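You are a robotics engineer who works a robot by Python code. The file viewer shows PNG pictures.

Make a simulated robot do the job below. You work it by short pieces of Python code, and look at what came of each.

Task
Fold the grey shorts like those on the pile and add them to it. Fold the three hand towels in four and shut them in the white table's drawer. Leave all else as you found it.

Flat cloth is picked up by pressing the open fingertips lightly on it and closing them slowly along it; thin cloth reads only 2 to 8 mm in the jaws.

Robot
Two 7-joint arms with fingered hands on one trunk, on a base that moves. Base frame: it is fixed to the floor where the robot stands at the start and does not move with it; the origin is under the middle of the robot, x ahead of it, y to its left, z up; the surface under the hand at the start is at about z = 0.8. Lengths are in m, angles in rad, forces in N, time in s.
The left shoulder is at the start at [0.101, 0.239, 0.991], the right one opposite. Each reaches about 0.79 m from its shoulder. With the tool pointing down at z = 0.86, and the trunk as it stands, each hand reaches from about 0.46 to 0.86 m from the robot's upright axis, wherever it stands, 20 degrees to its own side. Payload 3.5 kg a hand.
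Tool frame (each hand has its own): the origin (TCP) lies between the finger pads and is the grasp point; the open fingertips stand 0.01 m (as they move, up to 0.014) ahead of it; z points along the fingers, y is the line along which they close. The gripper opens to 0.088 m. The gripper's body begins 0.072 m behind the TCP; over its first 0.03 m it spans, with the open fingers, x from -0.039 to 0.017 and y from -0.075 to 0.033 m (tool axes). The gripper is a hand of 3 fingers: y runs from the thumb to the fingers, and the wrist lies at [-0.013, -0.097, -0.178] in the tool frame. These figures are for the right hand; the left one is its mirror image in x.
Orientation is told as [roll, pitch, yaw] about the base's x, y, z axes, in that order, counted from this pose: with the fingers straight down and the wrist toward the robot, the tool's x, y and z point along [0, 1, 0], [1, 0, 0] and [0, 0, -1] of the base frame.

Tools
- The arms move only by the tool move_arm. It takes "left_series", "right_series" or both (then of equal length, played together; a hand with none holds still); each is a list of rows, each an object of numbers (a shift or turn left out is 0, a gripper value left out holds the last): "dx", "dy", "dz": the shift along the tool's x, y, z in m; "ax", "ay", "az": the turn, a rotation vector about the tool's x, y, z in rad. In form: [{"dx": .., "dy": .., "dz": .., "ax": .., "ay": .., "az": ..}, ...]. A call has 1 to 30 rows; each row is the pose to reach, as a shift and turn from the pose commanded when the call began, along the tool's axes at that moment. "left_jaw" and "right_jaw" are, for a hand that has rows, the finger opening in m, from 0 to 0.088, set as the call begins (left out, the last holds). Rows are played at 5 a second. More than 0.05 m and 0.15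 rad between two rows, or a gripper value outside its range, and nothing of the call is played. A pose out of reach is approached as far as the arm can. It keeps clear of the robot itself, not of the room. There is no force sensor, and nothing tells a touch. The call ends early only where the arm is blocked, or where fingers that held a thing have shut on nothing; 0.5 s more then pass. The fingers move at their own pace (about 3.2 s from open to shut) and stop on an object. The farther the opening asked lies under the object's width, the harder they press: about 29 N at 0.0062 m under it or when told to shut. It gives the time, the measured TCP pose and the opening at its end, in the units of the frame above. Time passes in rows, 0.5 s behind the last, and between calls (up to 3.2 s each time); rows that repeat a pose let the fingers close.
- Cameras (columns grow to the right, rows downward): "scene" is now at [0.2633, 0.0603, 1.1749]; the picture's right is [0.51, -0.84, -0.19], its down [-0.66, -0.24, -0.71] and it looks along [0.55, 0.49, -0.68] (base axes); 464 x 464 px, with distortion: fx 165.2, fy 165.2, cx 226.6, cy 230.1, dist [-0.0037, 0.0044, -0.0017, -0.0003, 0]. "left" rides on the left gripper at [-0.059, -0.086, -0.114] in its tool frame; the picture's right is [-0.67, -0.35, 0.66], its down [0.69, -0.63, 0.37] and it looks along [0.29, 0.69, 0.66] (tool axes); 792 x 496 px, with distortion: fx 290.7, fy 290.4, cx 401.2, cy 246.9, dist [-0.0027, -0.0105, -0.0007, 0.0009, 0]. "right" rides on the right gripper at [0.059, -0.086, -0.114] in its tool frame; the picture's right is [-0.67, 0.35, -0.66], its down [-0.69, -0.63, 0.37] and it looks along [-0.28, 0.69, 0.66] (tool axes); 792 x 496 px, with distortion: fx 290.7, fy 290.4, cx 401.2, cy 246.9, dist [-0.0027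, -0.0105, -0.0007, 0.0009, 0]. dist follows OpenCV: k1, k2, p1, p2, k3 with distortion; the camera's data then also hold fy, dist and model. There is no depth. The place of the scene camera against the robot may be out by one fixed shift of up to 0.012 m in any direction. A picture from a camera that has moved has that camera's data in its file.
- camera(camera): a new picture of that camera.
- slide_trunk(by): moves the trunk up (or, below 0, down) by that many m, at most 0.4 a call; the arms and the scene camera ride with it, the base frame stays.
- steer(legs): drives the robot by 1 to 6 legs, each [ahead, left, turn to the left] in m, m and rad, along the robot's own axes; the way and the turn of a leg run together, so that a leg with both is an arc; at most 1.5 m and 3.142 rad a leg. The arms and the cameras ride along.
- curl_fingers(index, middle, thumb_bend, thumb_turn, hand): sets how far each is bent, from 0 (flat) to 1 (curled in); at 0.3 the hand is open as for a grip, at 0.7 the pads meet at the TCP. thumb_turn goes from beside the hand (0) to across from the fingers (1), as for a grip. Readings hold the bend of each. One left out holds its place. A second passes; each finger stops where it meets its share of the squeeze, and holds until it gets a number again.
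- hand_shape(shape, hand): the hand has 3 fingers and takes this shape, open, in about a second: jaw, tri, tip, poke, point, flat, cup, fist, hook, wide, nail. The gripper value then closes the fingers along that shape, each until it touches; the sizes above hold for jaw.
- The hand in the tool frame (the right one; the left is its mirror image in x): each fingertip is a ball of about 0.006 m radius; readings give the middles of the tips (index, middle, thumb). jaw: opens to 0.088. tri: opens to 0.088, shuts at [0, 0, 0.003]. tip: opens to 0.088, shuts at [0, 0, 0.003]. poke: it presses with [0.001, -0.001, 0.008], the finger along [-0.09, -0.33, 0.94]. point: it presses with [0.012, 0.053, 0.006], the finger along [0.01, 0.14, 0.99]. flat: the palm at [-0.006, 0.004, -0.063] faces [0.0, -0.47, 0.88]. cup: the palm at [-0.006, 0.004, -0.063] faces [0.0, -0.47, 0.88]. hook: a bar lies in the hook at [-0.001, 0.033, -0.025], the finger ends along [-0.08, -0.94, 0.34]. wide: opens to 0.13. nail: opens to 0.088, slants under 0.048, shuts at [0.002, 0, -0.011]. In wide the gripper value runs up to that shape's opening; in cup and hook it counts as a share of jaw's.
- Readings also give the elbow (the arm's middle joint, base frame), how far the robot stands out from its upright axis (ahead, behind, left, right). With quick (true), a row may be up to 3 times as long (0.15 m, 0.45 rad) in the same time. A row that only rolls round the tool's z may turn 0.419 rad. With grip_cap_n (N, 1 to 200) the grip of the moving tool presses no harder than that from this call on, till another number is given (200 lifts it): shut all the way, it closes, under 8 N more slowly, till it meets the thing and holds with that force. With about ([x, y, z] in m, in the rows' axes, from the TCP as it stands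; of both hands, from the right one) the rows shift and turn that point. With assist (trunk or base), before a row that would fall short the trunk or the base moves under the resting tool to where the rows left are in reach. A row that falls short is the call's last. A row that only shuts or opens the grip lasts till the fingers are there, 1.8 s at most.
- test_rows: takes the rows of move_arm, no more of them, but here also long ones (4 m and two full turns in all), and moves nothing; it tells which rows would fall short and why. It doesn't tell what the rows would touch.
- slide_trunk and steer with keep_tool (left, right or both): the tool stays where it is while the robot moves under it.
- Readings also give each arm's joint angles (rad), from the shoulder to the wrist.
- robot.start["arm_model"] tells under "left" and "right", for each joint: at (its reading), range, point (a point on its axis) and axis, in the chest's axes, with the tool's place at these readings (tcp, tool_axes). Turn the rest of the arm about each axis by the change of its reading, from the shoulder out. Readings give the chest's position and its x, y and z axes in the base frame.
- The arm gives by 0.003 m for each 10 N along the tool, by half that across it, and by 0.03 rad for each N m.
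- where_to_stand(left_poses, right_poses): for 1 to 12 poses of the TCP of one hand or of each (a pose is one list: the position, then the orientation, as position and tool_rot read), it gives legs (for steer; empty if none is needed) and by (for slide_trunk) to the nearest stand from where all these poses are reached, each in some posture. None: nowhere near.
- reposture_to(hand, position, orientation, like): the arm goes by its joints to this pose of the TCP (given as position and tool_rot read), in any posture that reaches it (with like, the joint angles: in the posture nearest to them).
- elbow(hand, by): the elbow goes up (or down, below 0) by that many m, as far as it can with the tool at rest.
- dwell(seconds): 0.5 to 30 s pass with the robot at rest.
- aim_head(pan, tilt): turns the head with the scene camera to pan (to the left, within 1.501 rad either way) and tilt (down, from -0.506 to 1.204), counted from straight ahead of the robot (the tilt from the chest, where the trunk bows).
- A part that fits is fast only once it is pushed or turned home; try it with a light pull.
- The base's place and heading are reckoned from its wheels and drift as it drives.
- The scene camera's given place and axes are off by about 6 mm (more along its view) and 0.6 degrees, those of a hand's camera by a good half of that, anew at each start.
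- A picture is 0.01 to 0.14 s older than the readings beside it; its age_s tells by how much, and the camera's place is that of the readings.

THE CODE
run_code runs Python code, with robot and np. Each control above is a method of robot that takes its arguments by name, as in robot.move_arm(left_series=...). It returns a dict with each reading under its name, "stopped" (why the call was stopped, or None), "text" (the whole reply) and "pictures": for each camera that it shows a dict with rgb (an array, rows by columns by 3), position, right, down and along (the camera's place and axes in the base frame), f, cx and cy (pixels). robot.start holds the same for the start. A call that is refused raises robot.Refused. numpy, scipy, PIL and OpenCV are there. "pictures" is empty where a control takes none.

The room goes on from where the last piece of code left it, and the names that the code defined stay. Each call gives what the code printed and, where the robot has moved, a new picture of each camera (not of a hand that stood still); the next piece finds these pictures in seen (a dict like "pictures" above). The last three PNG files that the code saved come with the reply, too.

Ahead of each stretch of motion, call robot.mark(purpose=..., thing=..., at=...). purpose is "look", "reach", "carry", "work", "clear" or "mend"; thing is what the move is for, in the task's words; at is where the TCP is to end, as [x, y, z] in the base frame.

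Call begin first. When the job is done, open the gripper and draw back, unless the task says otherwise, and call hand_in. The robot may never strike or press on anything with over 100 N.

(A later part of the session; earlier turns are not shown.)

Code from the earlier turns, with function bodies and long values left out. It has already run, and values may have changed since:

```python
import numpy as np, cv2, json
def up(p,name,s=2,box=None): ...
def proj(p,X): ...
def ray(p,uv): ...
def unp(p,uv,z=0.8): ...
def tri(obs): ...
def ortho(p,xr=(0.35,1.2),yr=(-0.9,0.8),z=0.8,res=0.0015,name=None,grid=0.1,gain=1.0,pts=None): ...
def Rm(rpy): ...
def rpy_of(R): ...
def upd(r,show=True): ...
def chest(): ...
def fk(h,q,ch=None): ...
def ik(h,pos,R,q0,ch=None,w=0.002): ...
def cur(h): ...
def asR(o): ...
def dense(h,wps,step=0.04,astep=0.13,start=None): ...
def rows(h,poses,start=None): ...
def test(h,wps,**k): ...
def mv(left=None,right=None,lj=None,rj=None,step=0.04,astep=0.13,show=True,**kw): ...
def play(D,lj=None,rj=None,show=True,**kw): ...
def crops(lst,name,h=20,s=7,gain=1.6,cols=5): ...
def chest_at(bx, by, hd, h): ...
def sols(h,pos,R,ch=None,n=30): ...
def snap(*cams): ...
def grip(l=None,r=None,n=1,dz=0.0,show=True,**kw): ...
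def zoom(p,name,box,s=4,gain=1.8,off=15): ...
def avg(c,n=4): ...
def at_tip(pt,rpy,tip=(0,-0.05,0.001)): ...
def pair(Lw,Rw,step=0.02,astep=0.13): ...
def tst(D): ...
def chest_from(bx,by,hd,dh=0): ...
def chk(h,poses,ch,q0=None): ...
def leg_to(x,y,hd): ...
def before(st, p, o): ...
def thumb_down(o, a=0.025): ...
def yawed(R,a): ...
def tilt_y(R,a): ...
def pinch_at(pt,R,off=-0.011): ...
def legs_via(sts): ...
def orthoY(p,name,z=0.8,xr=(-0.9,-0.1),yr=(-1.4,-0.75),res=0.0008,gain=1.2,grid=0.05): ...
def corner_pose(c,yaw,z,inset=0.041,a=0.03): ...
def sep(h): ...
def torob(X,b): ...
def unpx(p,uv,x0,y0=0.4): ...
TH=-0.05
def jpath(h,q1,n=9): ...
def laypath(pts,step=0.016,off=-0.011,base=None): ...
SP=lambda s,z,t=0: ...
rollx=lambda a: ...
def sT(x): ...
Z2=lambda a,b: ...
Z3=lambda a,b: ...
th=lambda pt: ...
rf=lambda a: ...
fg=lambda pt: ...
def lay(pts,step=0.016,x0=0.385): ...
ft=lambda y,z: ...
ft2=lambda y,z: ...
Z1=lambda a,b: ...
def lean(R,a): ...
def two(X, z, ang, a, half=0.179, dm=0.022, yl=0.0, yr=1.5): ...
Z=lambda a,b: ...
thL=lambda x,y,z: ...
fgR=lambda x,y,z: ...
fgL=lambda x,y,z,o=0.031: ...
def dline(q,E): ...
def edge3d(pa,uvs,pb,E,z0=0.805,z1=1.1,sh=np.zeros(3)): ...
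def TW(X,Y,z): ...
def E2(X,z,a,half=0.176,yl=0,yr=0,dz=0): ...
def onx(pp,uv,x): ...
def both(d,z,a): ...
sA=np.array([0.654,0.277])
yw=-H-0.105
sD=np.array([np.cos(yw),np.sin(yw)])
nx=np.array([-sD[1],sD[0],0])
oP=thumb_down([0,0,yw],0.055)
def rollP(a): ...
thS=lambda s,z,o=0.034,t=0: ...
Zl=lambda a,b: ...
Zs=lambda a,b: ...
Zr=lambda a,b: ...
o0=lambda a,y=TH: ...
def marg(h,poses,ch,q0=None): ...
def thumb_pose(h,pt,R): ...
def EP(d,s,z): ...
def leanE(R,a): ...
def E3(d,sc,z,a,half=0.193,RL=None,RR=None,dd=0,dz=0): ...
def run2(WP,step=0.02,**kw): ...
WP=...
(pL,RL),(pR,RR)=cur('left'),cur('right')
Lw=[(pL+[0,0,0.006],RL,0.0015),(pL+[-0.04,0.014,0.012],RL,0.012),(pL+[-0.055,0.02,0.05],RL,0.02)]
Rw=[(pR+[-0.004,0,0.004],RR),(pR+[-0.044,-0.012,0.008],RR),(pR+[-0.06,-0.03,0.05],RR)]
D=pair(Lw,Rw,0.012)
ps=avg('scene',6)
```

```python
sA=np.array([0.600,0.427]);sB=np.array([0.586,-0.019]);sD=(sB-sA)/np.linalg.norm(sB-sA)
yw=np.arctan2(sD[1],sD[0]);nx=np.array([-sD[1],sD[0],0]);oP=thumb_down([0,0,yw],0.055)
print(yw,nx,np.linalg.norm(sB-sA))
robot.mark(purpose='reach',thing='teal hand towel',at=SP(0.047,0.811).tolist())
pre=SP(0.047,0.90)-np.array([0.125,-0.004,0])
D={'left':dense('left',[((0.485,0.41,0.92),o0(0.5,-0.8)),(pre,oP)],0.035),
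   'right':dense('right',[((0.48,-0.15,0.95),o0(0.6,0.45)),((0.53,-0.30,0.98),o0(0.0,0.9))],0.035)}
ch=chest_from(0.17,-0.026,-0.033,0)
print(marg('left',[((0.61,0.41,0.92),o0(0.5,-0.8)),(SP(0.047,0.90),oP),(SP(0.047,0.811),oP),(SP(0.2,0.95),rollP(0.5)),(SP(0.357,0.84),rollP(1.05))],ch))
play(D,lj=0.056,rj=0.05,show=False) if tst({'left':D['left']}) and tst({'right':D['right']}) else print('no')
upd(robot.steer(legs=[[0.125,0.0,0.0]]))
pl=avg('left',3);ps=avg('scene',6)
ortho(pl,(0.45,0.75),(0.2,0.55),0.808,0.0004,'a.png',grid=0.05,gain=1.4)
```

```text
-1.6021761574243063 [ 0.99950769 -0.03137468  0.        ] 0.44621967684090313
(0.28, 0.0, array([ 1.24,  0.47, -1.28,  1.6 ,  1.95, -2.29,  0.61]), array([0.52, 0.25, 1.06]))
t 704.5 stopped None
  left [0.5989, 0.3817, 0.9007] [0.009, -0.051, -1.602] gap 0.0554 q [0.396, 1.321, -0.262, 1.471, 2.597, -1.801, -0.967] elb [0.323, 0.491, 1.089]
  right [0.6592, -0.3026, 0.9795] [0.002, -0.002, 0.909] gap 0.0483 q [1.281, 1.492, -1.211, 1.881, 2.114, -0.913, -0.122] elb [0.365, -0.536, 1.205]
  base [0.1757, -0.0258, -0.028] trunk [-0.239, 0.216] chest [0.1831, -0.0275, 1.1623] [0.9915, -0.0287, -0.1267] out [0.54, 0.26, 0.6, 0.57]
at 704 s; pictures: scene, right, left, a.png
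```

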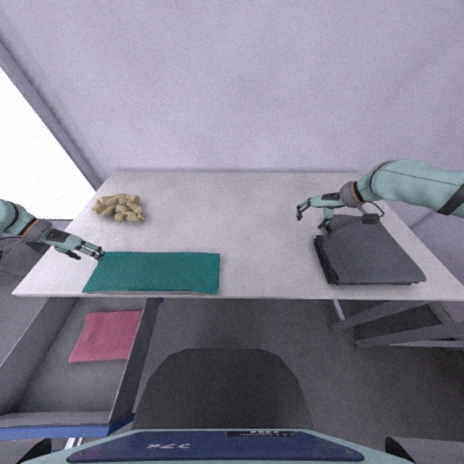

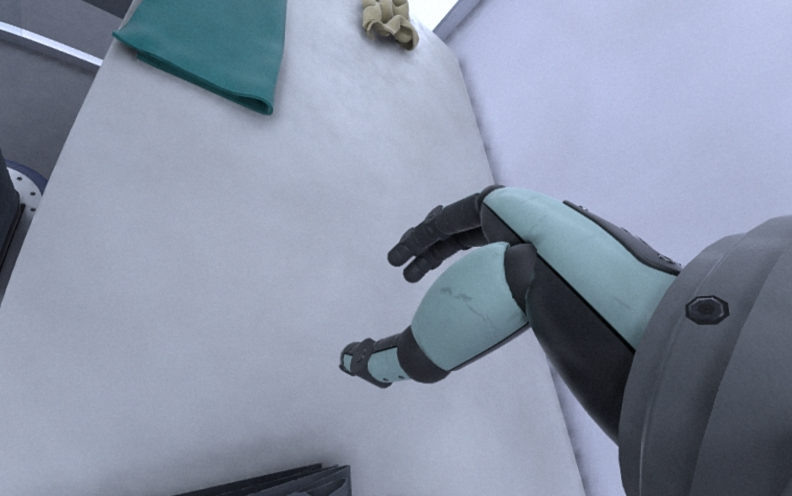

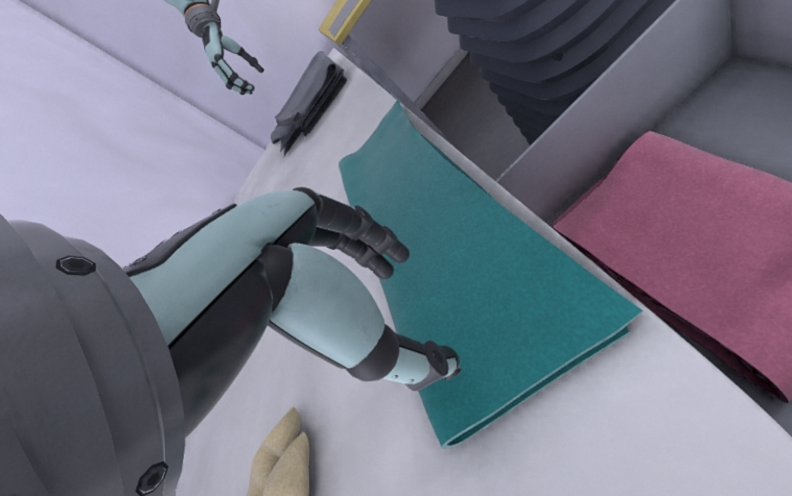

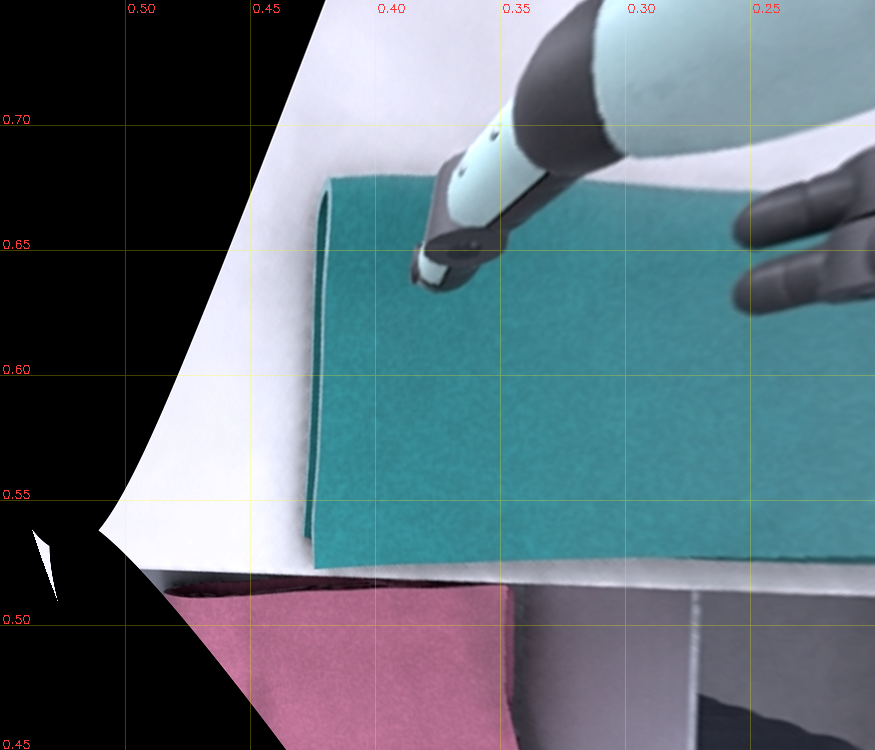

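```python
ortho(ps,(0.40,0.75),(-0.15,0.55),0.808,0.0007,'b.png',grid=0.05,gain=1.4)
sA=np.array([0.601,0.423])
D={'left':dense('left',[(SP(0.047,0.835),oP,0.025),(SP(0.047,0.811),oP,0.008)])}
if tst(D):
    play(D,show=False)
    grip(l=0.0,n=11,dz=0.002)
print(sep('left'))
pl=avg('left',3)
zoom(pl,'a.png',(300,150,700,496),2.4,1.5,0)
```

```text
OFF left [-0.0001 -0.0008  0.0044] 0.009
t 710.8 stopped None
  left [0.5999, 0.3743, 0.815] [0.002, -0.052, -1.602] gap 0.0 q [0.389, 1.138, -0.314, 1.335, 2.419, -1.747, -1.103] elb [0.331, 0.47, 1.037]
  right [0.6584, -0.3041, 0.9793] [0.002, -0.003, 0.909] gap 0.0483 q [1.281, 1.487, -1.211, 1.876, 2.115, -0.915, -0.126] elb [0.365, -0.536, 1.204]
  base [0.1755, -0.0258, -0.028] trunk [-0.239, 0.216] chest [0.1809, -0.0292, 1.1624] [0.9918, -0.0285, -0.1248] out [0.54, 0.26, 0.58, 0.58]
(0.0155, -0.0072)
at 711 s; pictures: scene, left, b.png, a.png
```

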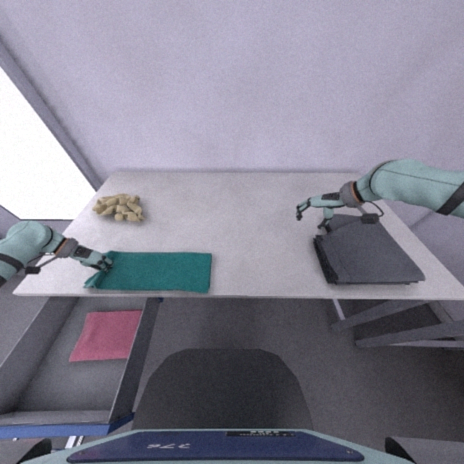

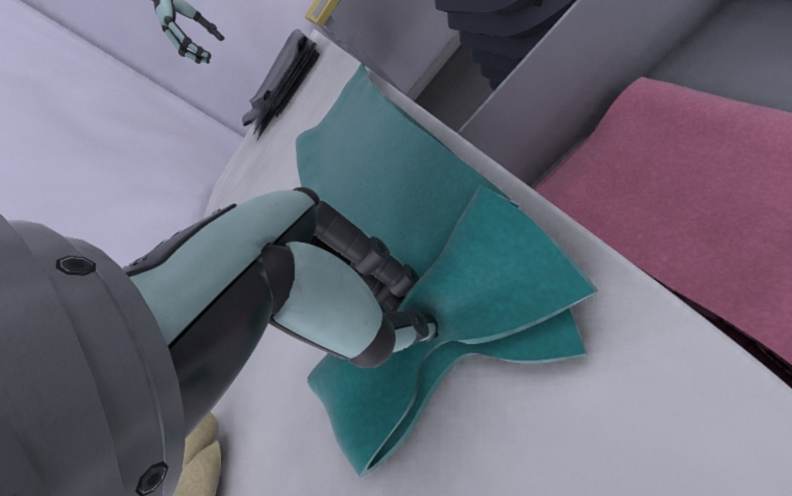

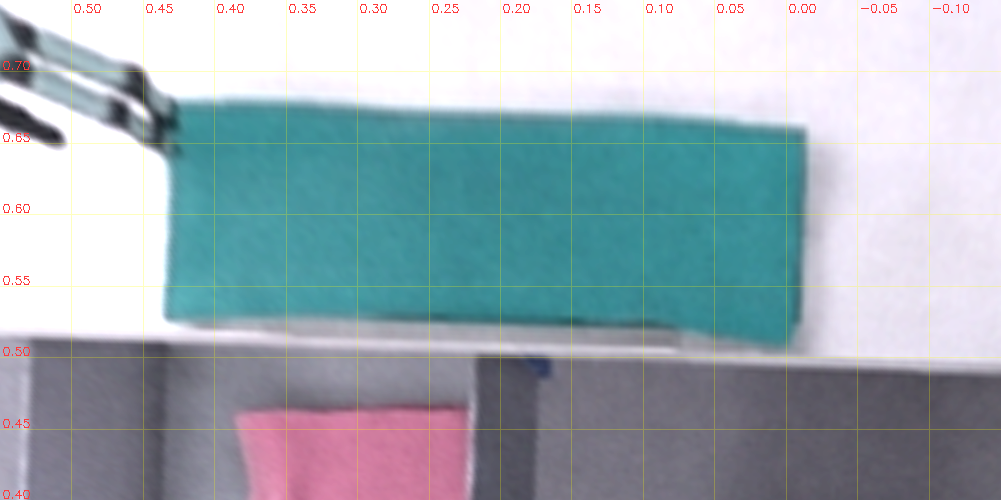

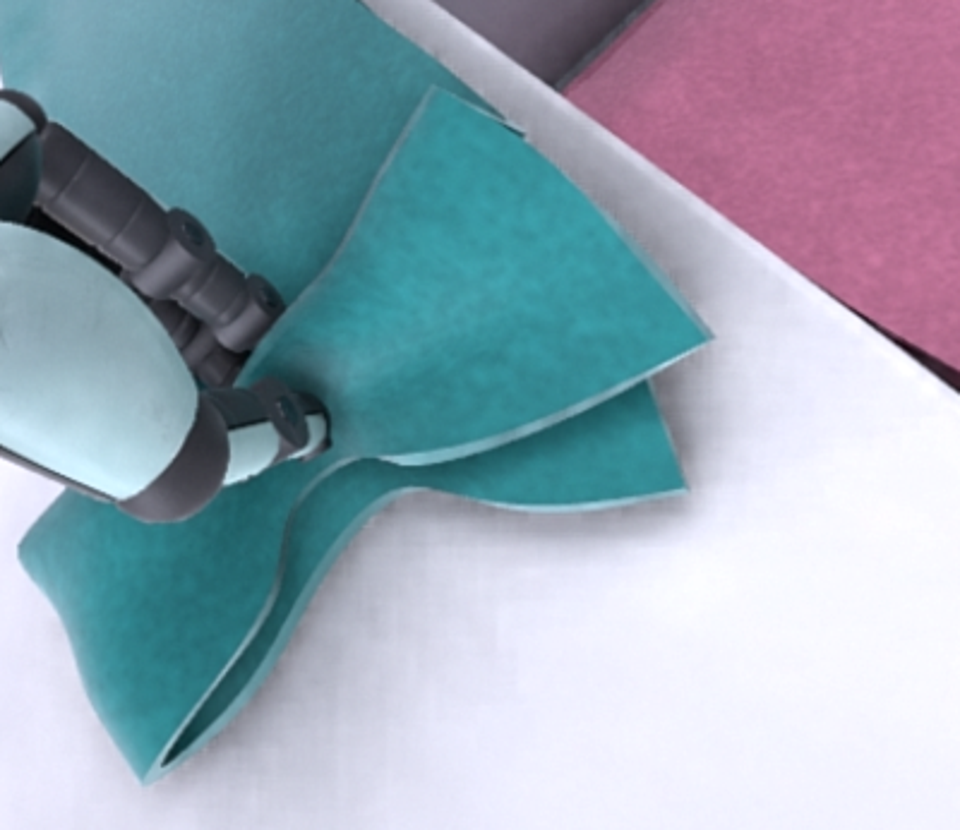

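```python
ps=avg('scene',6)
ortho(ps,(0.40,0.75),(-0.15,0.55),0.808,0.0007,'b.png',grid=0.05,gain=1.4)
def tealmask(im):
    im=im.astype(float);return (im[...,1]-im[...,0]>25)&(im[...,2]-im[...,0]>20)
im=ortho(ps,(0.40,0.75),(-0.15,0.55),0.808,0.001,None,grid=0);m=tealmask(im)
for x in (0.54,0.59,0.64):
    r=m[int((0.75-x)/0.001)];print(x,0.55-0.001*np.where(r)[0].max())
for y in (0.05,0.15,0.25):
    c=np.where(m[:,int((0.55-y)/0.001)])[0];print(y,0.75-0.001*c.max(),0.75-0.001*c.min())
```

```text
0.54 0.020000000000000018
0.59 0.019000000000000017
0.64 0.017000000000000015
0.05 0.512 0.662
0.15 0.524 0.668
0.25 0.526 0.669
at 711 s; pictures: b.png
```

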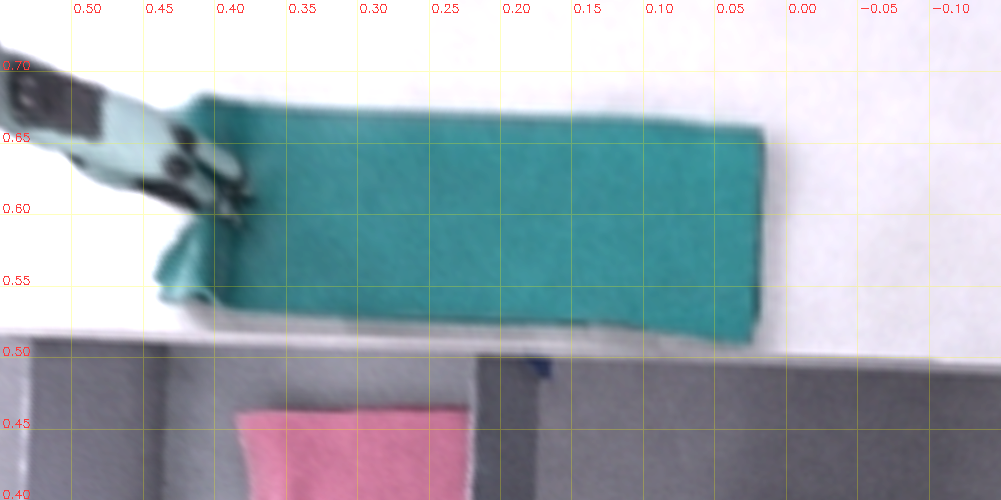

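```python
robot.mark(purpose='work',thing='teal hand towel',at=SP(0.323,0.842).tolist())
W=[pinch_at(SP(s,z),rollP(a),-0.007) for s,z,a in [(0.058,0.868,0.1),(0.105,0.925,0.25),(0.18,0.952,0.45),(0.25,0.928,0.7),(0.30,0.878,0.95),(0.323,0.842,1.05)]]
D={'left':dense('left',W,0.016)}
print(len(D['left']),marg('left',W,chest()))
if tst(D): play(D)
print(sep('left'))
ps=avg('scene',6);pl=avg('left',3)
ortho(ps,(0.40,0.75),(-0.15,0.55),0.812,0.0007,'b.png',grid=0.05,gain=1.4)
```

```text
27 (0.47, 0.0, array([ 1.23,  0.56, -1.31,  1.66,  1.92, -2.23,  0.56]), array([0.52, 0.27, 1.06]))
t 716.7 stopped None
  left [0.5899, 0.0966, 0.8307] [0.0, 0.99, -1.6] gap 0.0 q [1.244, 0.565, -1.339, 1.679, 1.909, -2.19, 0.569] elb [0.522, 0.275, 1.064]
  right [0.6592, -0.3042, 0.979] [0.003, -0.002, 0.909] gap 0.0483 q [1.281, 1.492, -1.211, 1.881, 2.114, -0.913, -0.122] elb [0.364, -0.536, 1.205]
  base [0.1755, -0.0258, -0.028] trunk [-0.239, 0.216] chest [0.1833, -0.0294, 1.1625] [0.9915, -0.0285, -0.1268] out [0.54, 0.26, 0.37, 0.58]
  OFF left [-0.0008  0.0003 -0.0054] 0.005
(0.0158, -0.0095)
at 717 s; pictures: scene, left, b.png
```

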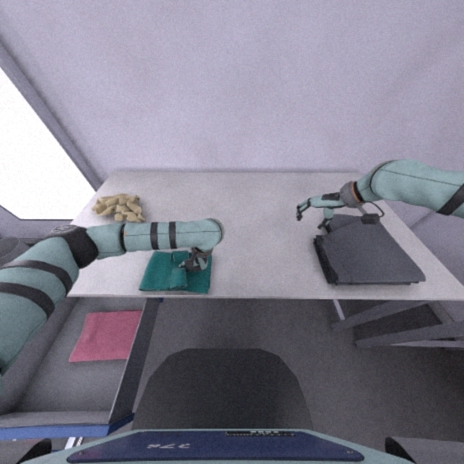

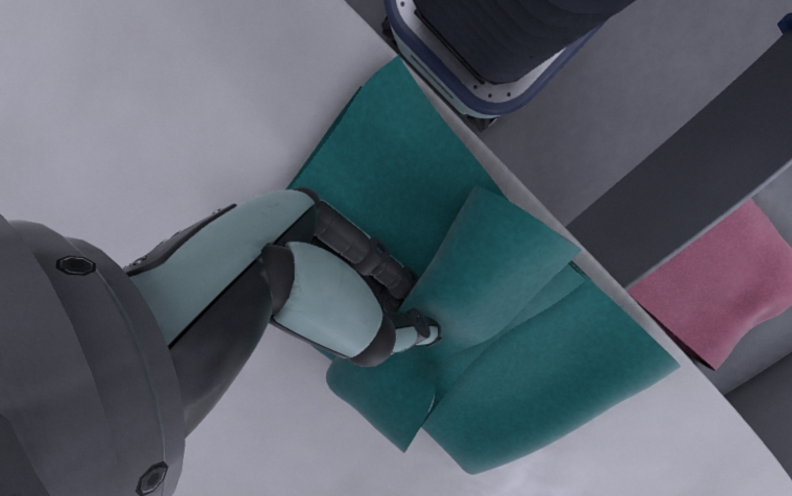

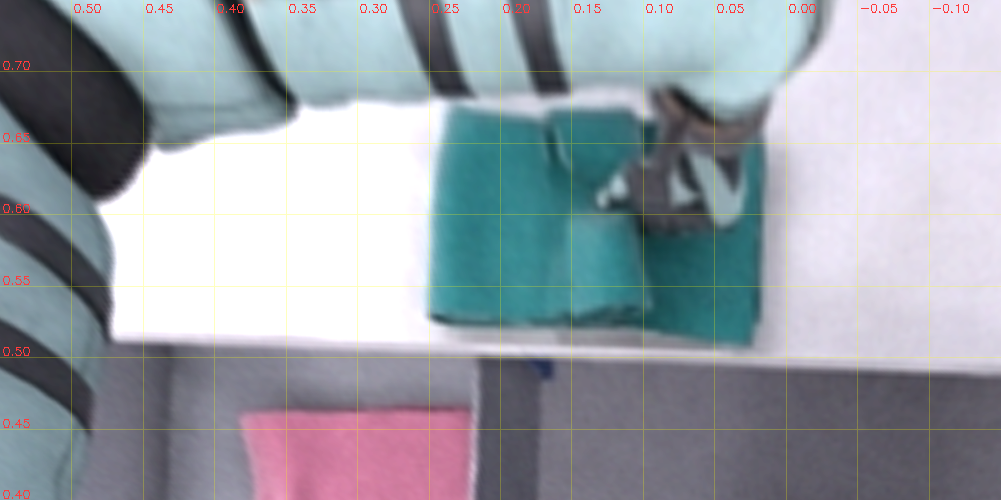

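```python
robot.mark(purpose='work',thing='teal hand towel',at=SP(0.26,0.86).tolist())
p0,Rr=cur('left')
D={'left':dense('left',[(p0+[0,-0.008,0.014],Rr,0.004),(p0+[0,-0.035,0.035],rollP(0.9),0.012),(SP(0.30,0.91),rollP(0.2),0.03),(SP(0.26,0.90),rollP(-0.56),0.03)])}
if tst(D): play(D,lj=0.07)
ps=avg('scene',6);pl=avg('left',3)
ortho(ps,(0.45,0.75),(-0.05,0.35),0.82,0.0004,'b.png',grid=0.05,gain=1.4)
ortho(pl,(0.45,0.75),(-0.05,0.35),0.82,0.0004,'a.png',grid=0.05,gain=1.4)
```

```text
t 721.4 stopped None
  left [0.5934, 0.1646, 0.9008] [-0.002, -0.613, -1.606] gap 0.069 q [0.356, 0.831, -0.171, 1.686, 2.545, -1.599, -0.843] elb [0.334, 0.419, 0.965]
  right [0.6592, -0.303, 0.9793] [0.002, -0.002, 0.909] gap 0.0483 q [1.279, 1.491, -1.211, 1.878, 2.114, -0.913, -0.124] elb [0.365, -0.536, 1.205]
  base [0.1755, -0.0258, -0.028] trunk [-0.239, 0.216] chest [0.1826, -0.0279, 1.1627] [0.9916, -0.0286, -0.1261] out [0.54, 0.26, 0.53, 0.57]
at 721 s; pictures: scene, left, b.png, a.png
```

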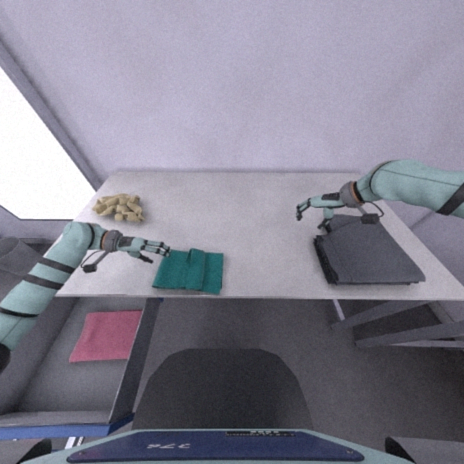

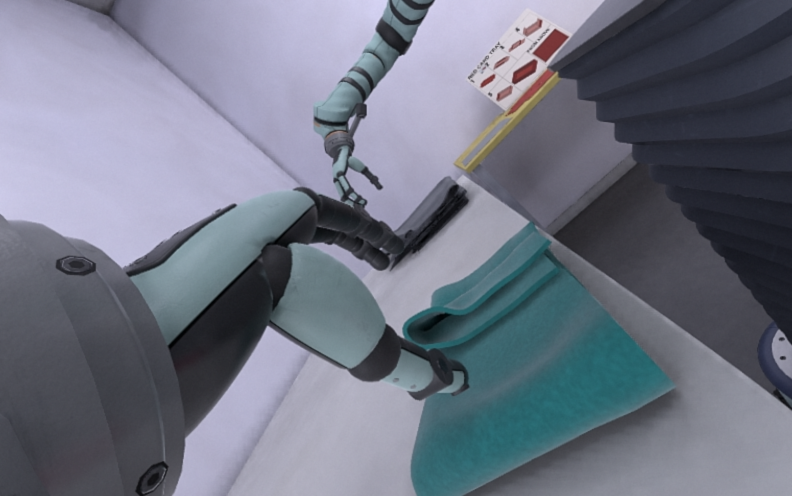

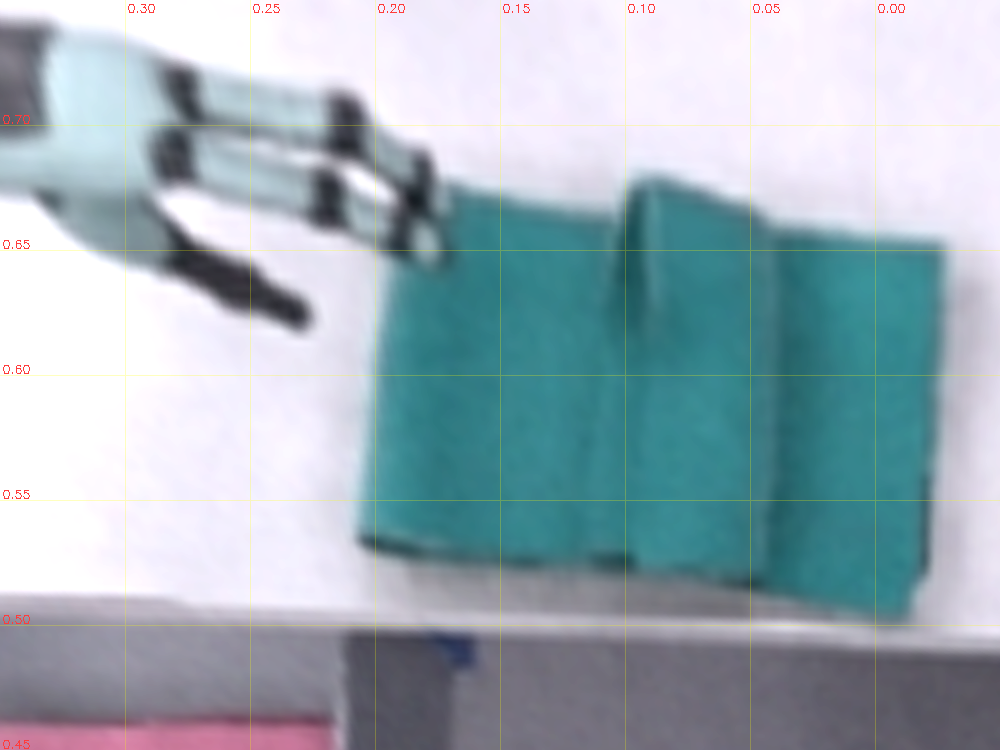

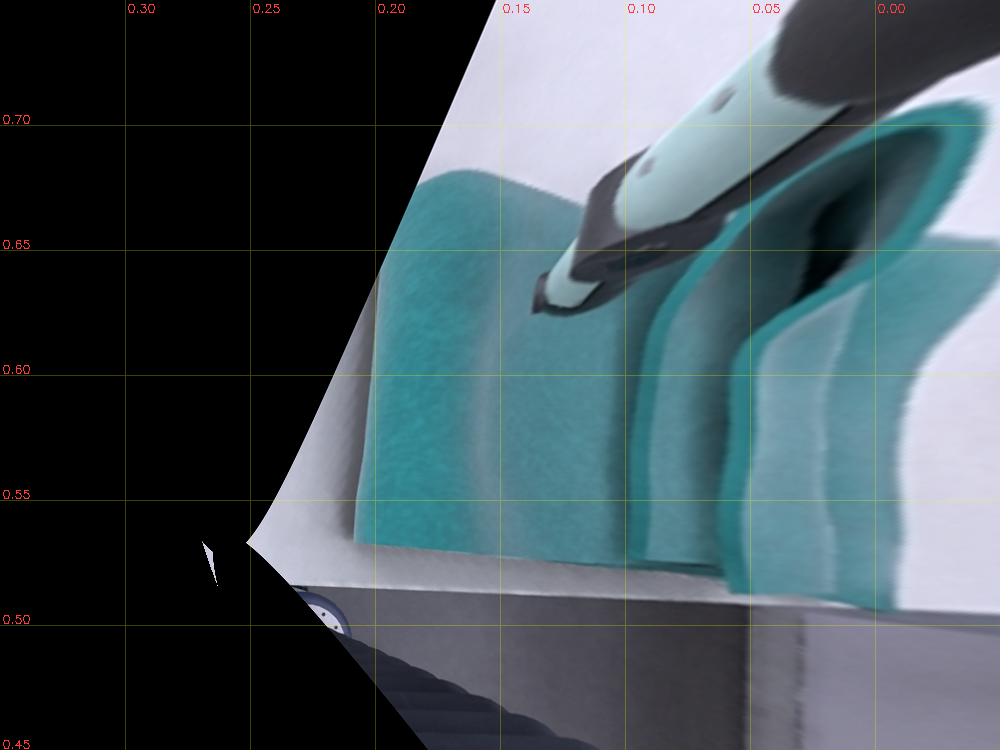

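```python
oS=rollP(-0.56)
Wt=[((0.628,0.145,0.845),0.025),((0.630,0.12,0.8265),0.012),((0.625,0.075,0.8265),0.009),((0.605,0.04,0.836),0.01),((0.595,0.0,0.842),0.012),((0.593,-0.025,0.848),0.012),((0.593,-0.03,0.885),0.02)]
W=[thumb_pose('left',p,oS)+(st,) for p,st in Wt]
D={'left':dense('left',W)}
print(len(D['left']),marg('left',[w[:2] for w in W],chest()))
if tst(D): play(D)
ps=avg('scene',6);pl=avg('left',3)
ortho(ps,(0.45,0.75),(-0.12,0.28),0.815,0.0004,'b.png',grid=0.05,gain=1.4)
```

```text
26 (0.45, 0.0, array([ 0.59,  0.42, -0.47,  1.77,  1.92, -1.25, -0.58]), array([0.4 , 0.3 , 0.92]))
t 727.7 stopped None
  left [0.5941, -0.062, 0.9092] [-0.004, -0.611, -1.599] gap 0.069 q [0.588, 0.428, -0.476, 1.78, 1.913, -1.248, -0.567] elb [0.4, 0.2989, 0.921]
  right [0.6591, -0.3038, 0.979] [0.003, -0.002, 0.909] gap 0.0483 q [1.281, 1.491, -1.211, 1.88, 2.115, -0.913, -0.124] elb [0.3649, -0.536, 1.204]
  base [0.1755, -0.0258, -0.028] trunk [-0.239, 0.216] chest [0.1829, -0.0289, 1.1623] [0.9915, -0.0285, -0.1267] out [0.54, 0.26, 0.4, 0.58]
at 728 s; pictures: scene, left, b.png
```

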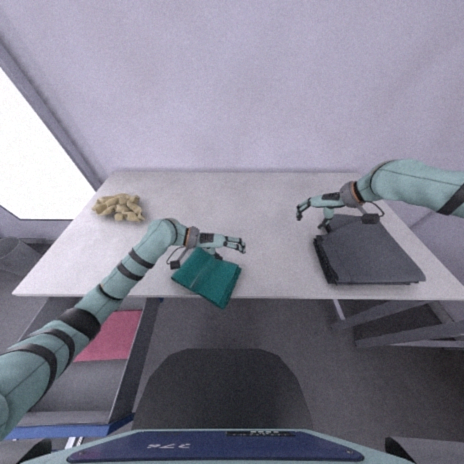

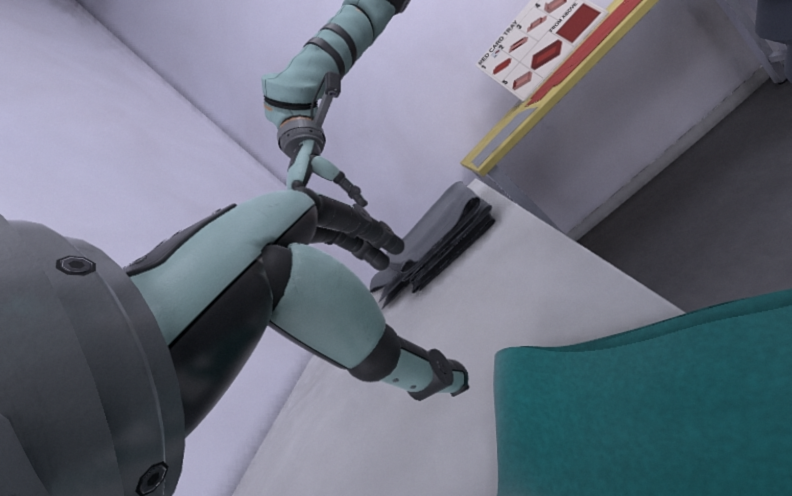

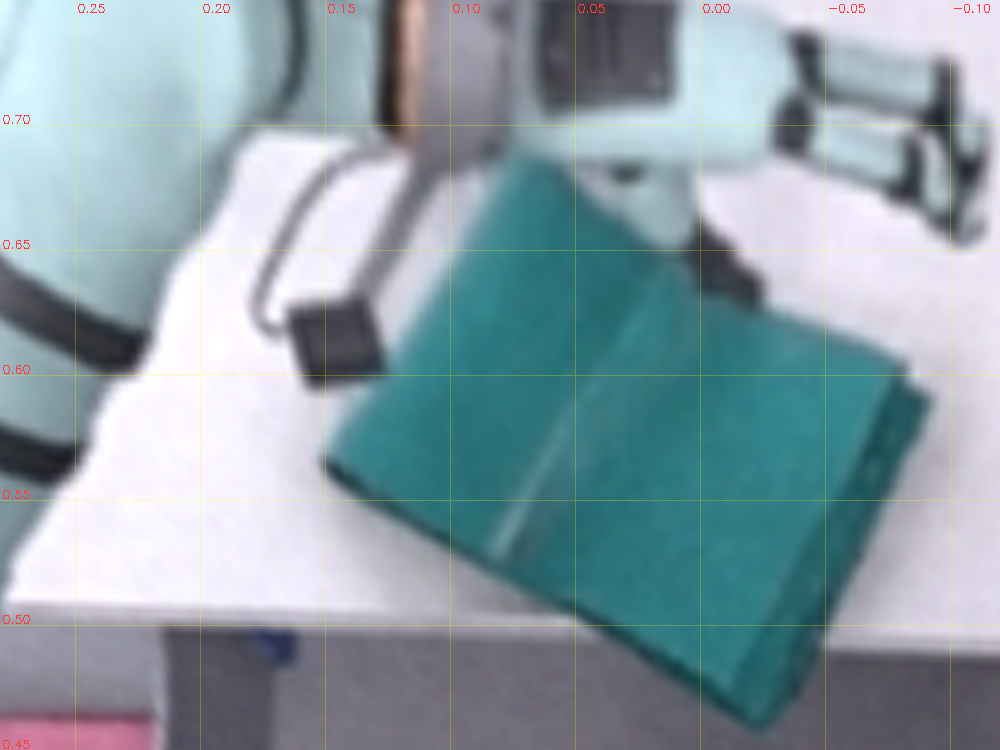

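```python
ps=avg('scene',10);pr=avg('right',4);pl=avg('left',4)
zoom(ps,'a.png',(160,235,255,320),10,1.6,0)
zoom(pr,'b.png',(60,0,400,260),3,1.5,0)
zoom(pl,'c.png',(450,250,792,496),3,1.8,0)
```

```text
at 728 s; pictures: a.png, b.png, c.png
```

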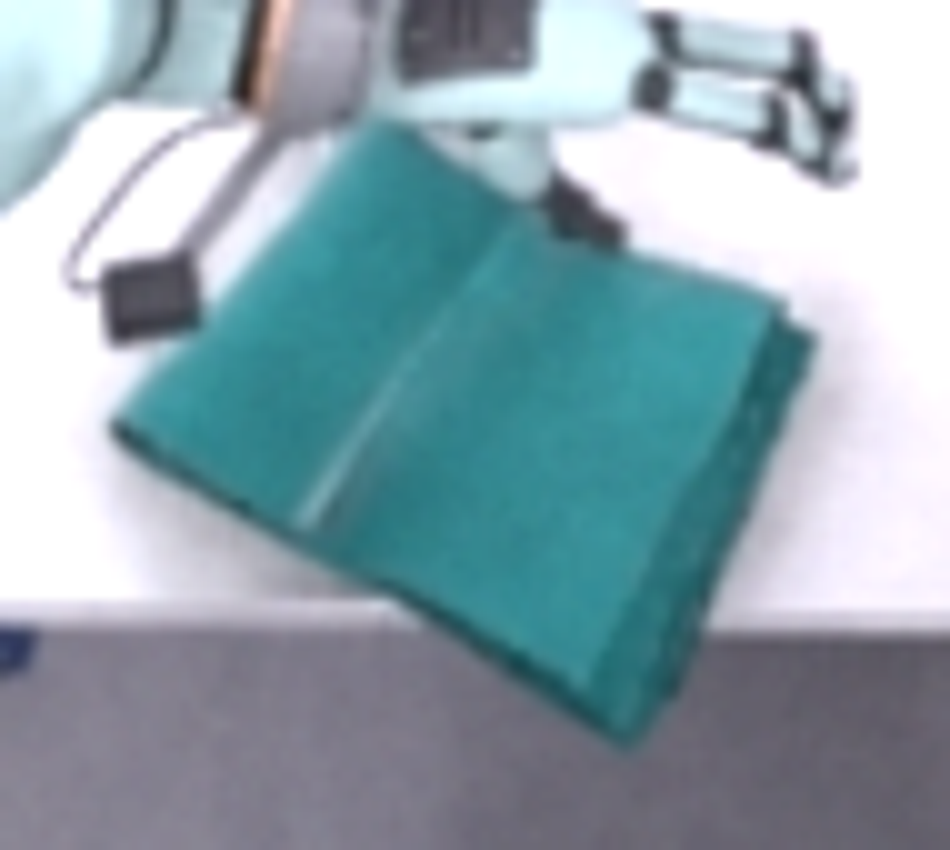

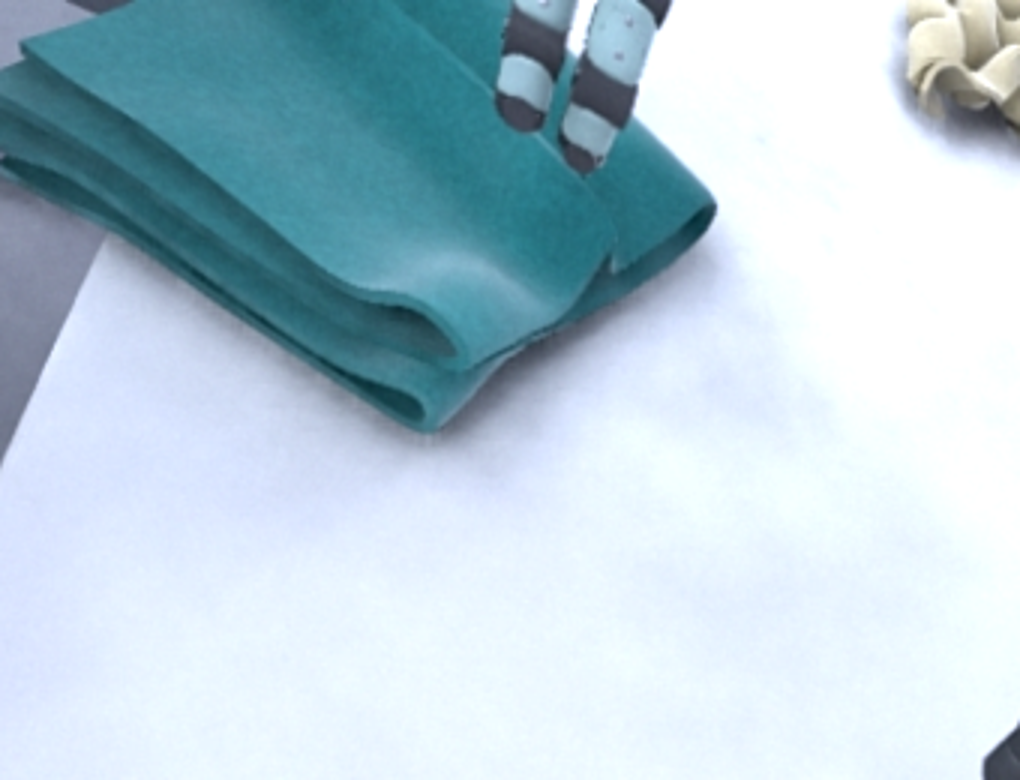

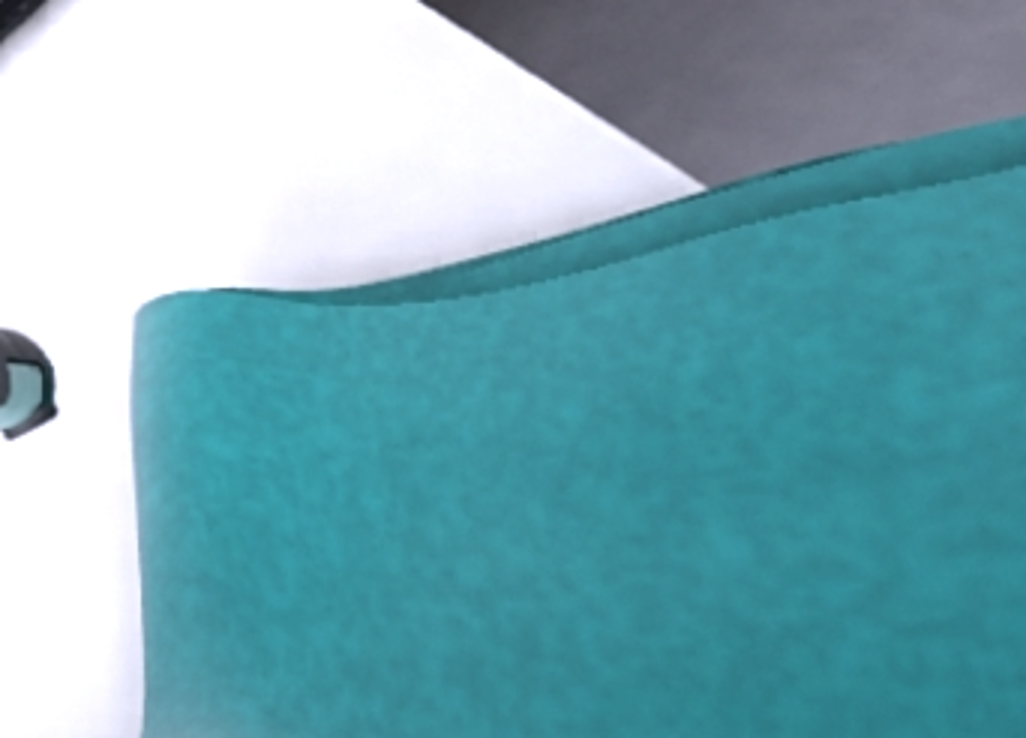

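```python
def corners_teal(p,z,xr=(0.40,0.80),yr=(-0.2,0.55),mask=None):
    im=ortho(p,xr,yr,z,0.001,None,grid=0);m=(mask or tealmask)(im).astype(np.uint8)
    m=cv2.morphologyEx(m,cv2.MORPH_OPEN,np.ones((3,3),np.uint8))
    c=max(cv2.findContours(m,cv2.RETR_EXTERNAL,cv2.CHAIN_APPROX_NONE)[0],key=cv2.contourArea)
    bx=cv2.boxPoints(cv2.minAreaRect(c));P=np.stack([xr[1]-bx[:,1]*0.001,yr[1]-bx[:,0]*0.001],1)
    return P.round(3),round(cv2.contourArea(c)*1e-6,4)
cE=np.array([0.617,0.103]);oE_=np.array([0.523,-0.064]);ax=(oE_-cE)/np.linalg.norm(oE_-cE);y0=np.arctan2(ax[1],ax[0]);c0=cE+ax*0.10
print(y0,c0)
zP=0.819
Wa=[((c0[0]+0.01,c0[1]-0.01,0.90),o0(0.2,-1.9)),((*c0,0.845),o0(0.03,y0)),((*c0,zP),o0(0.03,y0),0.008)]
Wb=[((0.625,0.11,zP),o0(0.03,-1.75)),((0.64,0.23,zP),o0(0.03,-0.9)),((0.615,0.315,zP),o0(0.03,-0.15)),((0.577,0.33,zP),o0(0.03,TH))]
chk('left',[w[:2] for w in Wa+Wb],chest())
print(tst({'left':dense('left',Wa+Wb,0.02)}))
```

```text
-2.0834700395141237 [0.5679491  0.01585639]
  left [0.578 0.006 0.9  ] err 0.000 0.00 marg 0.73 [ 0.82  0.65 -0.65  1.78  2.12 -1.6  -0.45] elb [0.45 0.34 0.99]
  left [0.568 0.016 0.845] err 0.000 0.00 marg 0.80 [ 0.83  0.61 -0.77  1.72  2.06 -1.71 -0.55] elb [0.45 0.32 0.98]
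  left [0.568 0.016 0.819] err 0.000 0.00 marg 0.85 [ 0.79  0.58 -0.77  1.67  2.01 -1.7  -0.62] elb [0.45 0.32 0.97]
  left [0.625 0.11  0.819] err 0.000 0.00 marg 0.86 [ 0.7   0.75 -0.6   1.61  2.   -1.6  -0.63] elb [0.42 0.37 0.98]
  left [0.64  0.23  0.819] err 0.000 0.00 marg 0.69 [ 0.32  0.89 -0.25  1.82  1.57 -1.29 -0.12] elb [0.32 0.43 0.97]
  left [0.615 0.315 0.819] err 0.000 0.00 marg 0.48 [ 0.04  0.73  0.05  2.03  1.06 -1.4   0.57] elb [0.24 0.41 0.93]
  left [0.577 0.33  0.819] err 0.000 0.00 marg 0.37 [-0.1   0.71  0.12  2.14  1.01 -1.42  0.66] elb [0.2  0.41 0.93]
True
at 728 s; pictures: scene
```

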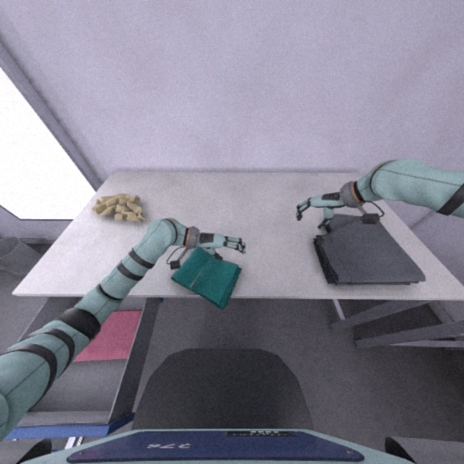

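```python
c0=cE+ax*0.092
robot.mark(purpose='reach',thing='teal hand towel',at=[*c0,zP])
Wa=[((c0[0]+0.008,c0[1]-0.015,0.89),o0(0.2,-1.9),0.025),((*c0,0.842),o0(0.03,y0),0.02),((*c0,zP),o0(0.03,y0),0.008)]
play({'left':dense('left',Wa)},lj=0.06)
robot.mark(purpose='carry',thing='teal hand towel',at=[0.574,0.33,zP])
D={'left':dense('left',[((*(c0+[0.004,0.004]),zP),o0(0.03,y0),0.002)]+Wb[:2],0.012,0.09)}
play(D,lj=0.076)
ps=avg('scene',6)
ortho(ps,(0.45,0.85),(0.0,0.5),0.815,0.0005,'b.png',grid=0.05,gain=1.4)
```

```text
t 730.2 stopped None
  left [0.5711, 0.0221, 0.8217] [0.009, -0.028, -2.08] gap 0.0614 q [0.789, 0.599, -0.759, 1.689, 2.009, -1.7, -0.611] elb [0.446, 0.326, 0.973]
  right [0.6585, -0.3038, 0.9792] [0.002, -0.002, 0.909] gap 0.0483 q [1.281, 1.491, -1.211, 1.88, 2.115, -0.915, -0.124] elb [0.3649, -0.536, 1.204]
  base [0.1755, -0.0258, -0.028] trunk [-0.239, 0.216] chest [0.182, -0.0289, 1.1623] [0.9916, -0.0285, -0.1259] out [0.54, 0.26, 0.44, 0.58]
t 735.4 stopped None
  left [0.6406, 0.2285, 0.8206] [-0.005, -0.028, -0.908] gap 0.0683 q [0.349, 0.965, -0.33, 1.831, 1.592, -1.208, -0.106] elb [0.328, 0.443, 0.99]
  right [0.6586, -0.3042, 0.9792] [0.003, -0.003, 0.909] gap 0.0483 q [1.281, 1.489, -1.211, 1.876, 2.115, -0.916, -0.124] elb [0.3649, -0.536, 1.204]
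  base [0.1755, -0.0258, -0.028] trunk [-0.239, 0.216] chest [0.1814, -0.0294, 1.1621] [0.9917, -0.0285, -0.1255] out [0.54, 0.26, 0.55, 0.58]
at 735 s; pictures: scene, left, b.png
```

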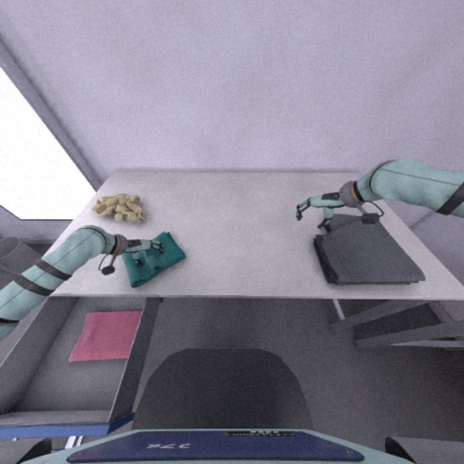

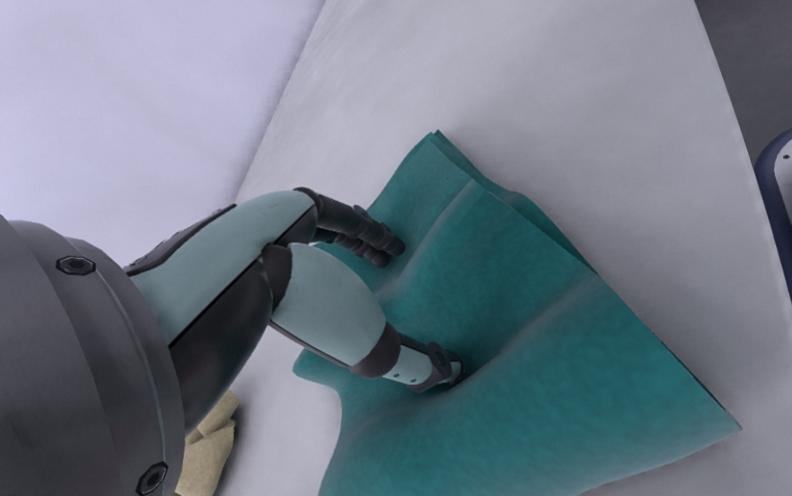

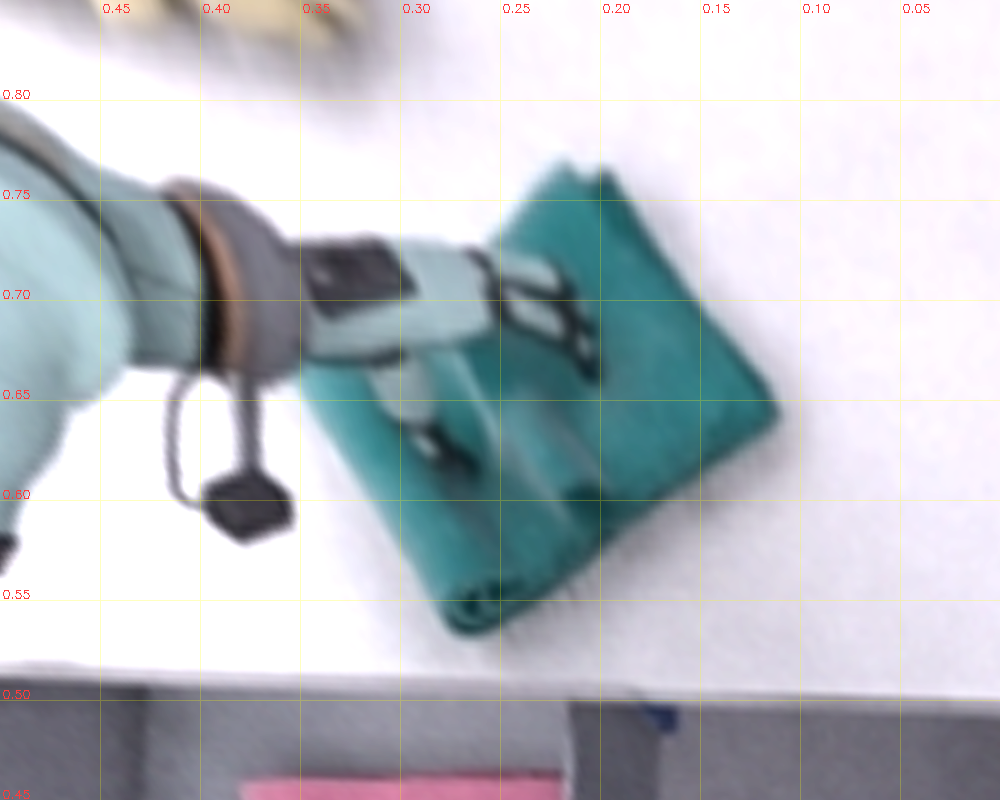

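```python
D={'left':dense('left',[((0.625,0.305,zP),o0(0.03,-0.25)),((0.60,0.328,zP),o0(0.03,-0.02)),((0.566,0.332,zP),o0(0.03,TH))],0.012,0.09)}
if tst(D): play(D)
ps=avg('scene',6)
ortho(ps,(0.42,0.82),(0.1,0.6),0.815,0.0005,'b.png',grid=0.05,gain=1.4)
```

```text
t 738.6 stopped None
  left [0.5664, 0.3324, 0.8202] [0.002, -0.033, -0.045] gap 0.0679 q [-0.168, 0.941, 0.019, 2.182, 0.962, -1.239, 0.817] elb [0.196, 0.456, 0.984]
  right [0.6586, -0.3041, 0.9791] [0.003, -0.003, 0.909] gap 0.0483 q [1.279, 1.487, -1.211, 1.874, 2.115, -0.915, -0.126] elb [0.366, -0.536, 1.204]
  base [0.1755, -0.0258, -0.028] trunk [-0.239, 0.216] chest [0.181, -0.0293, 1.1627] [0.9918, -0.0285, -0.1248] out [0.54, 0.26, 0.56, 0.58]
at 739 s; pictures: scene, left, b.png
```

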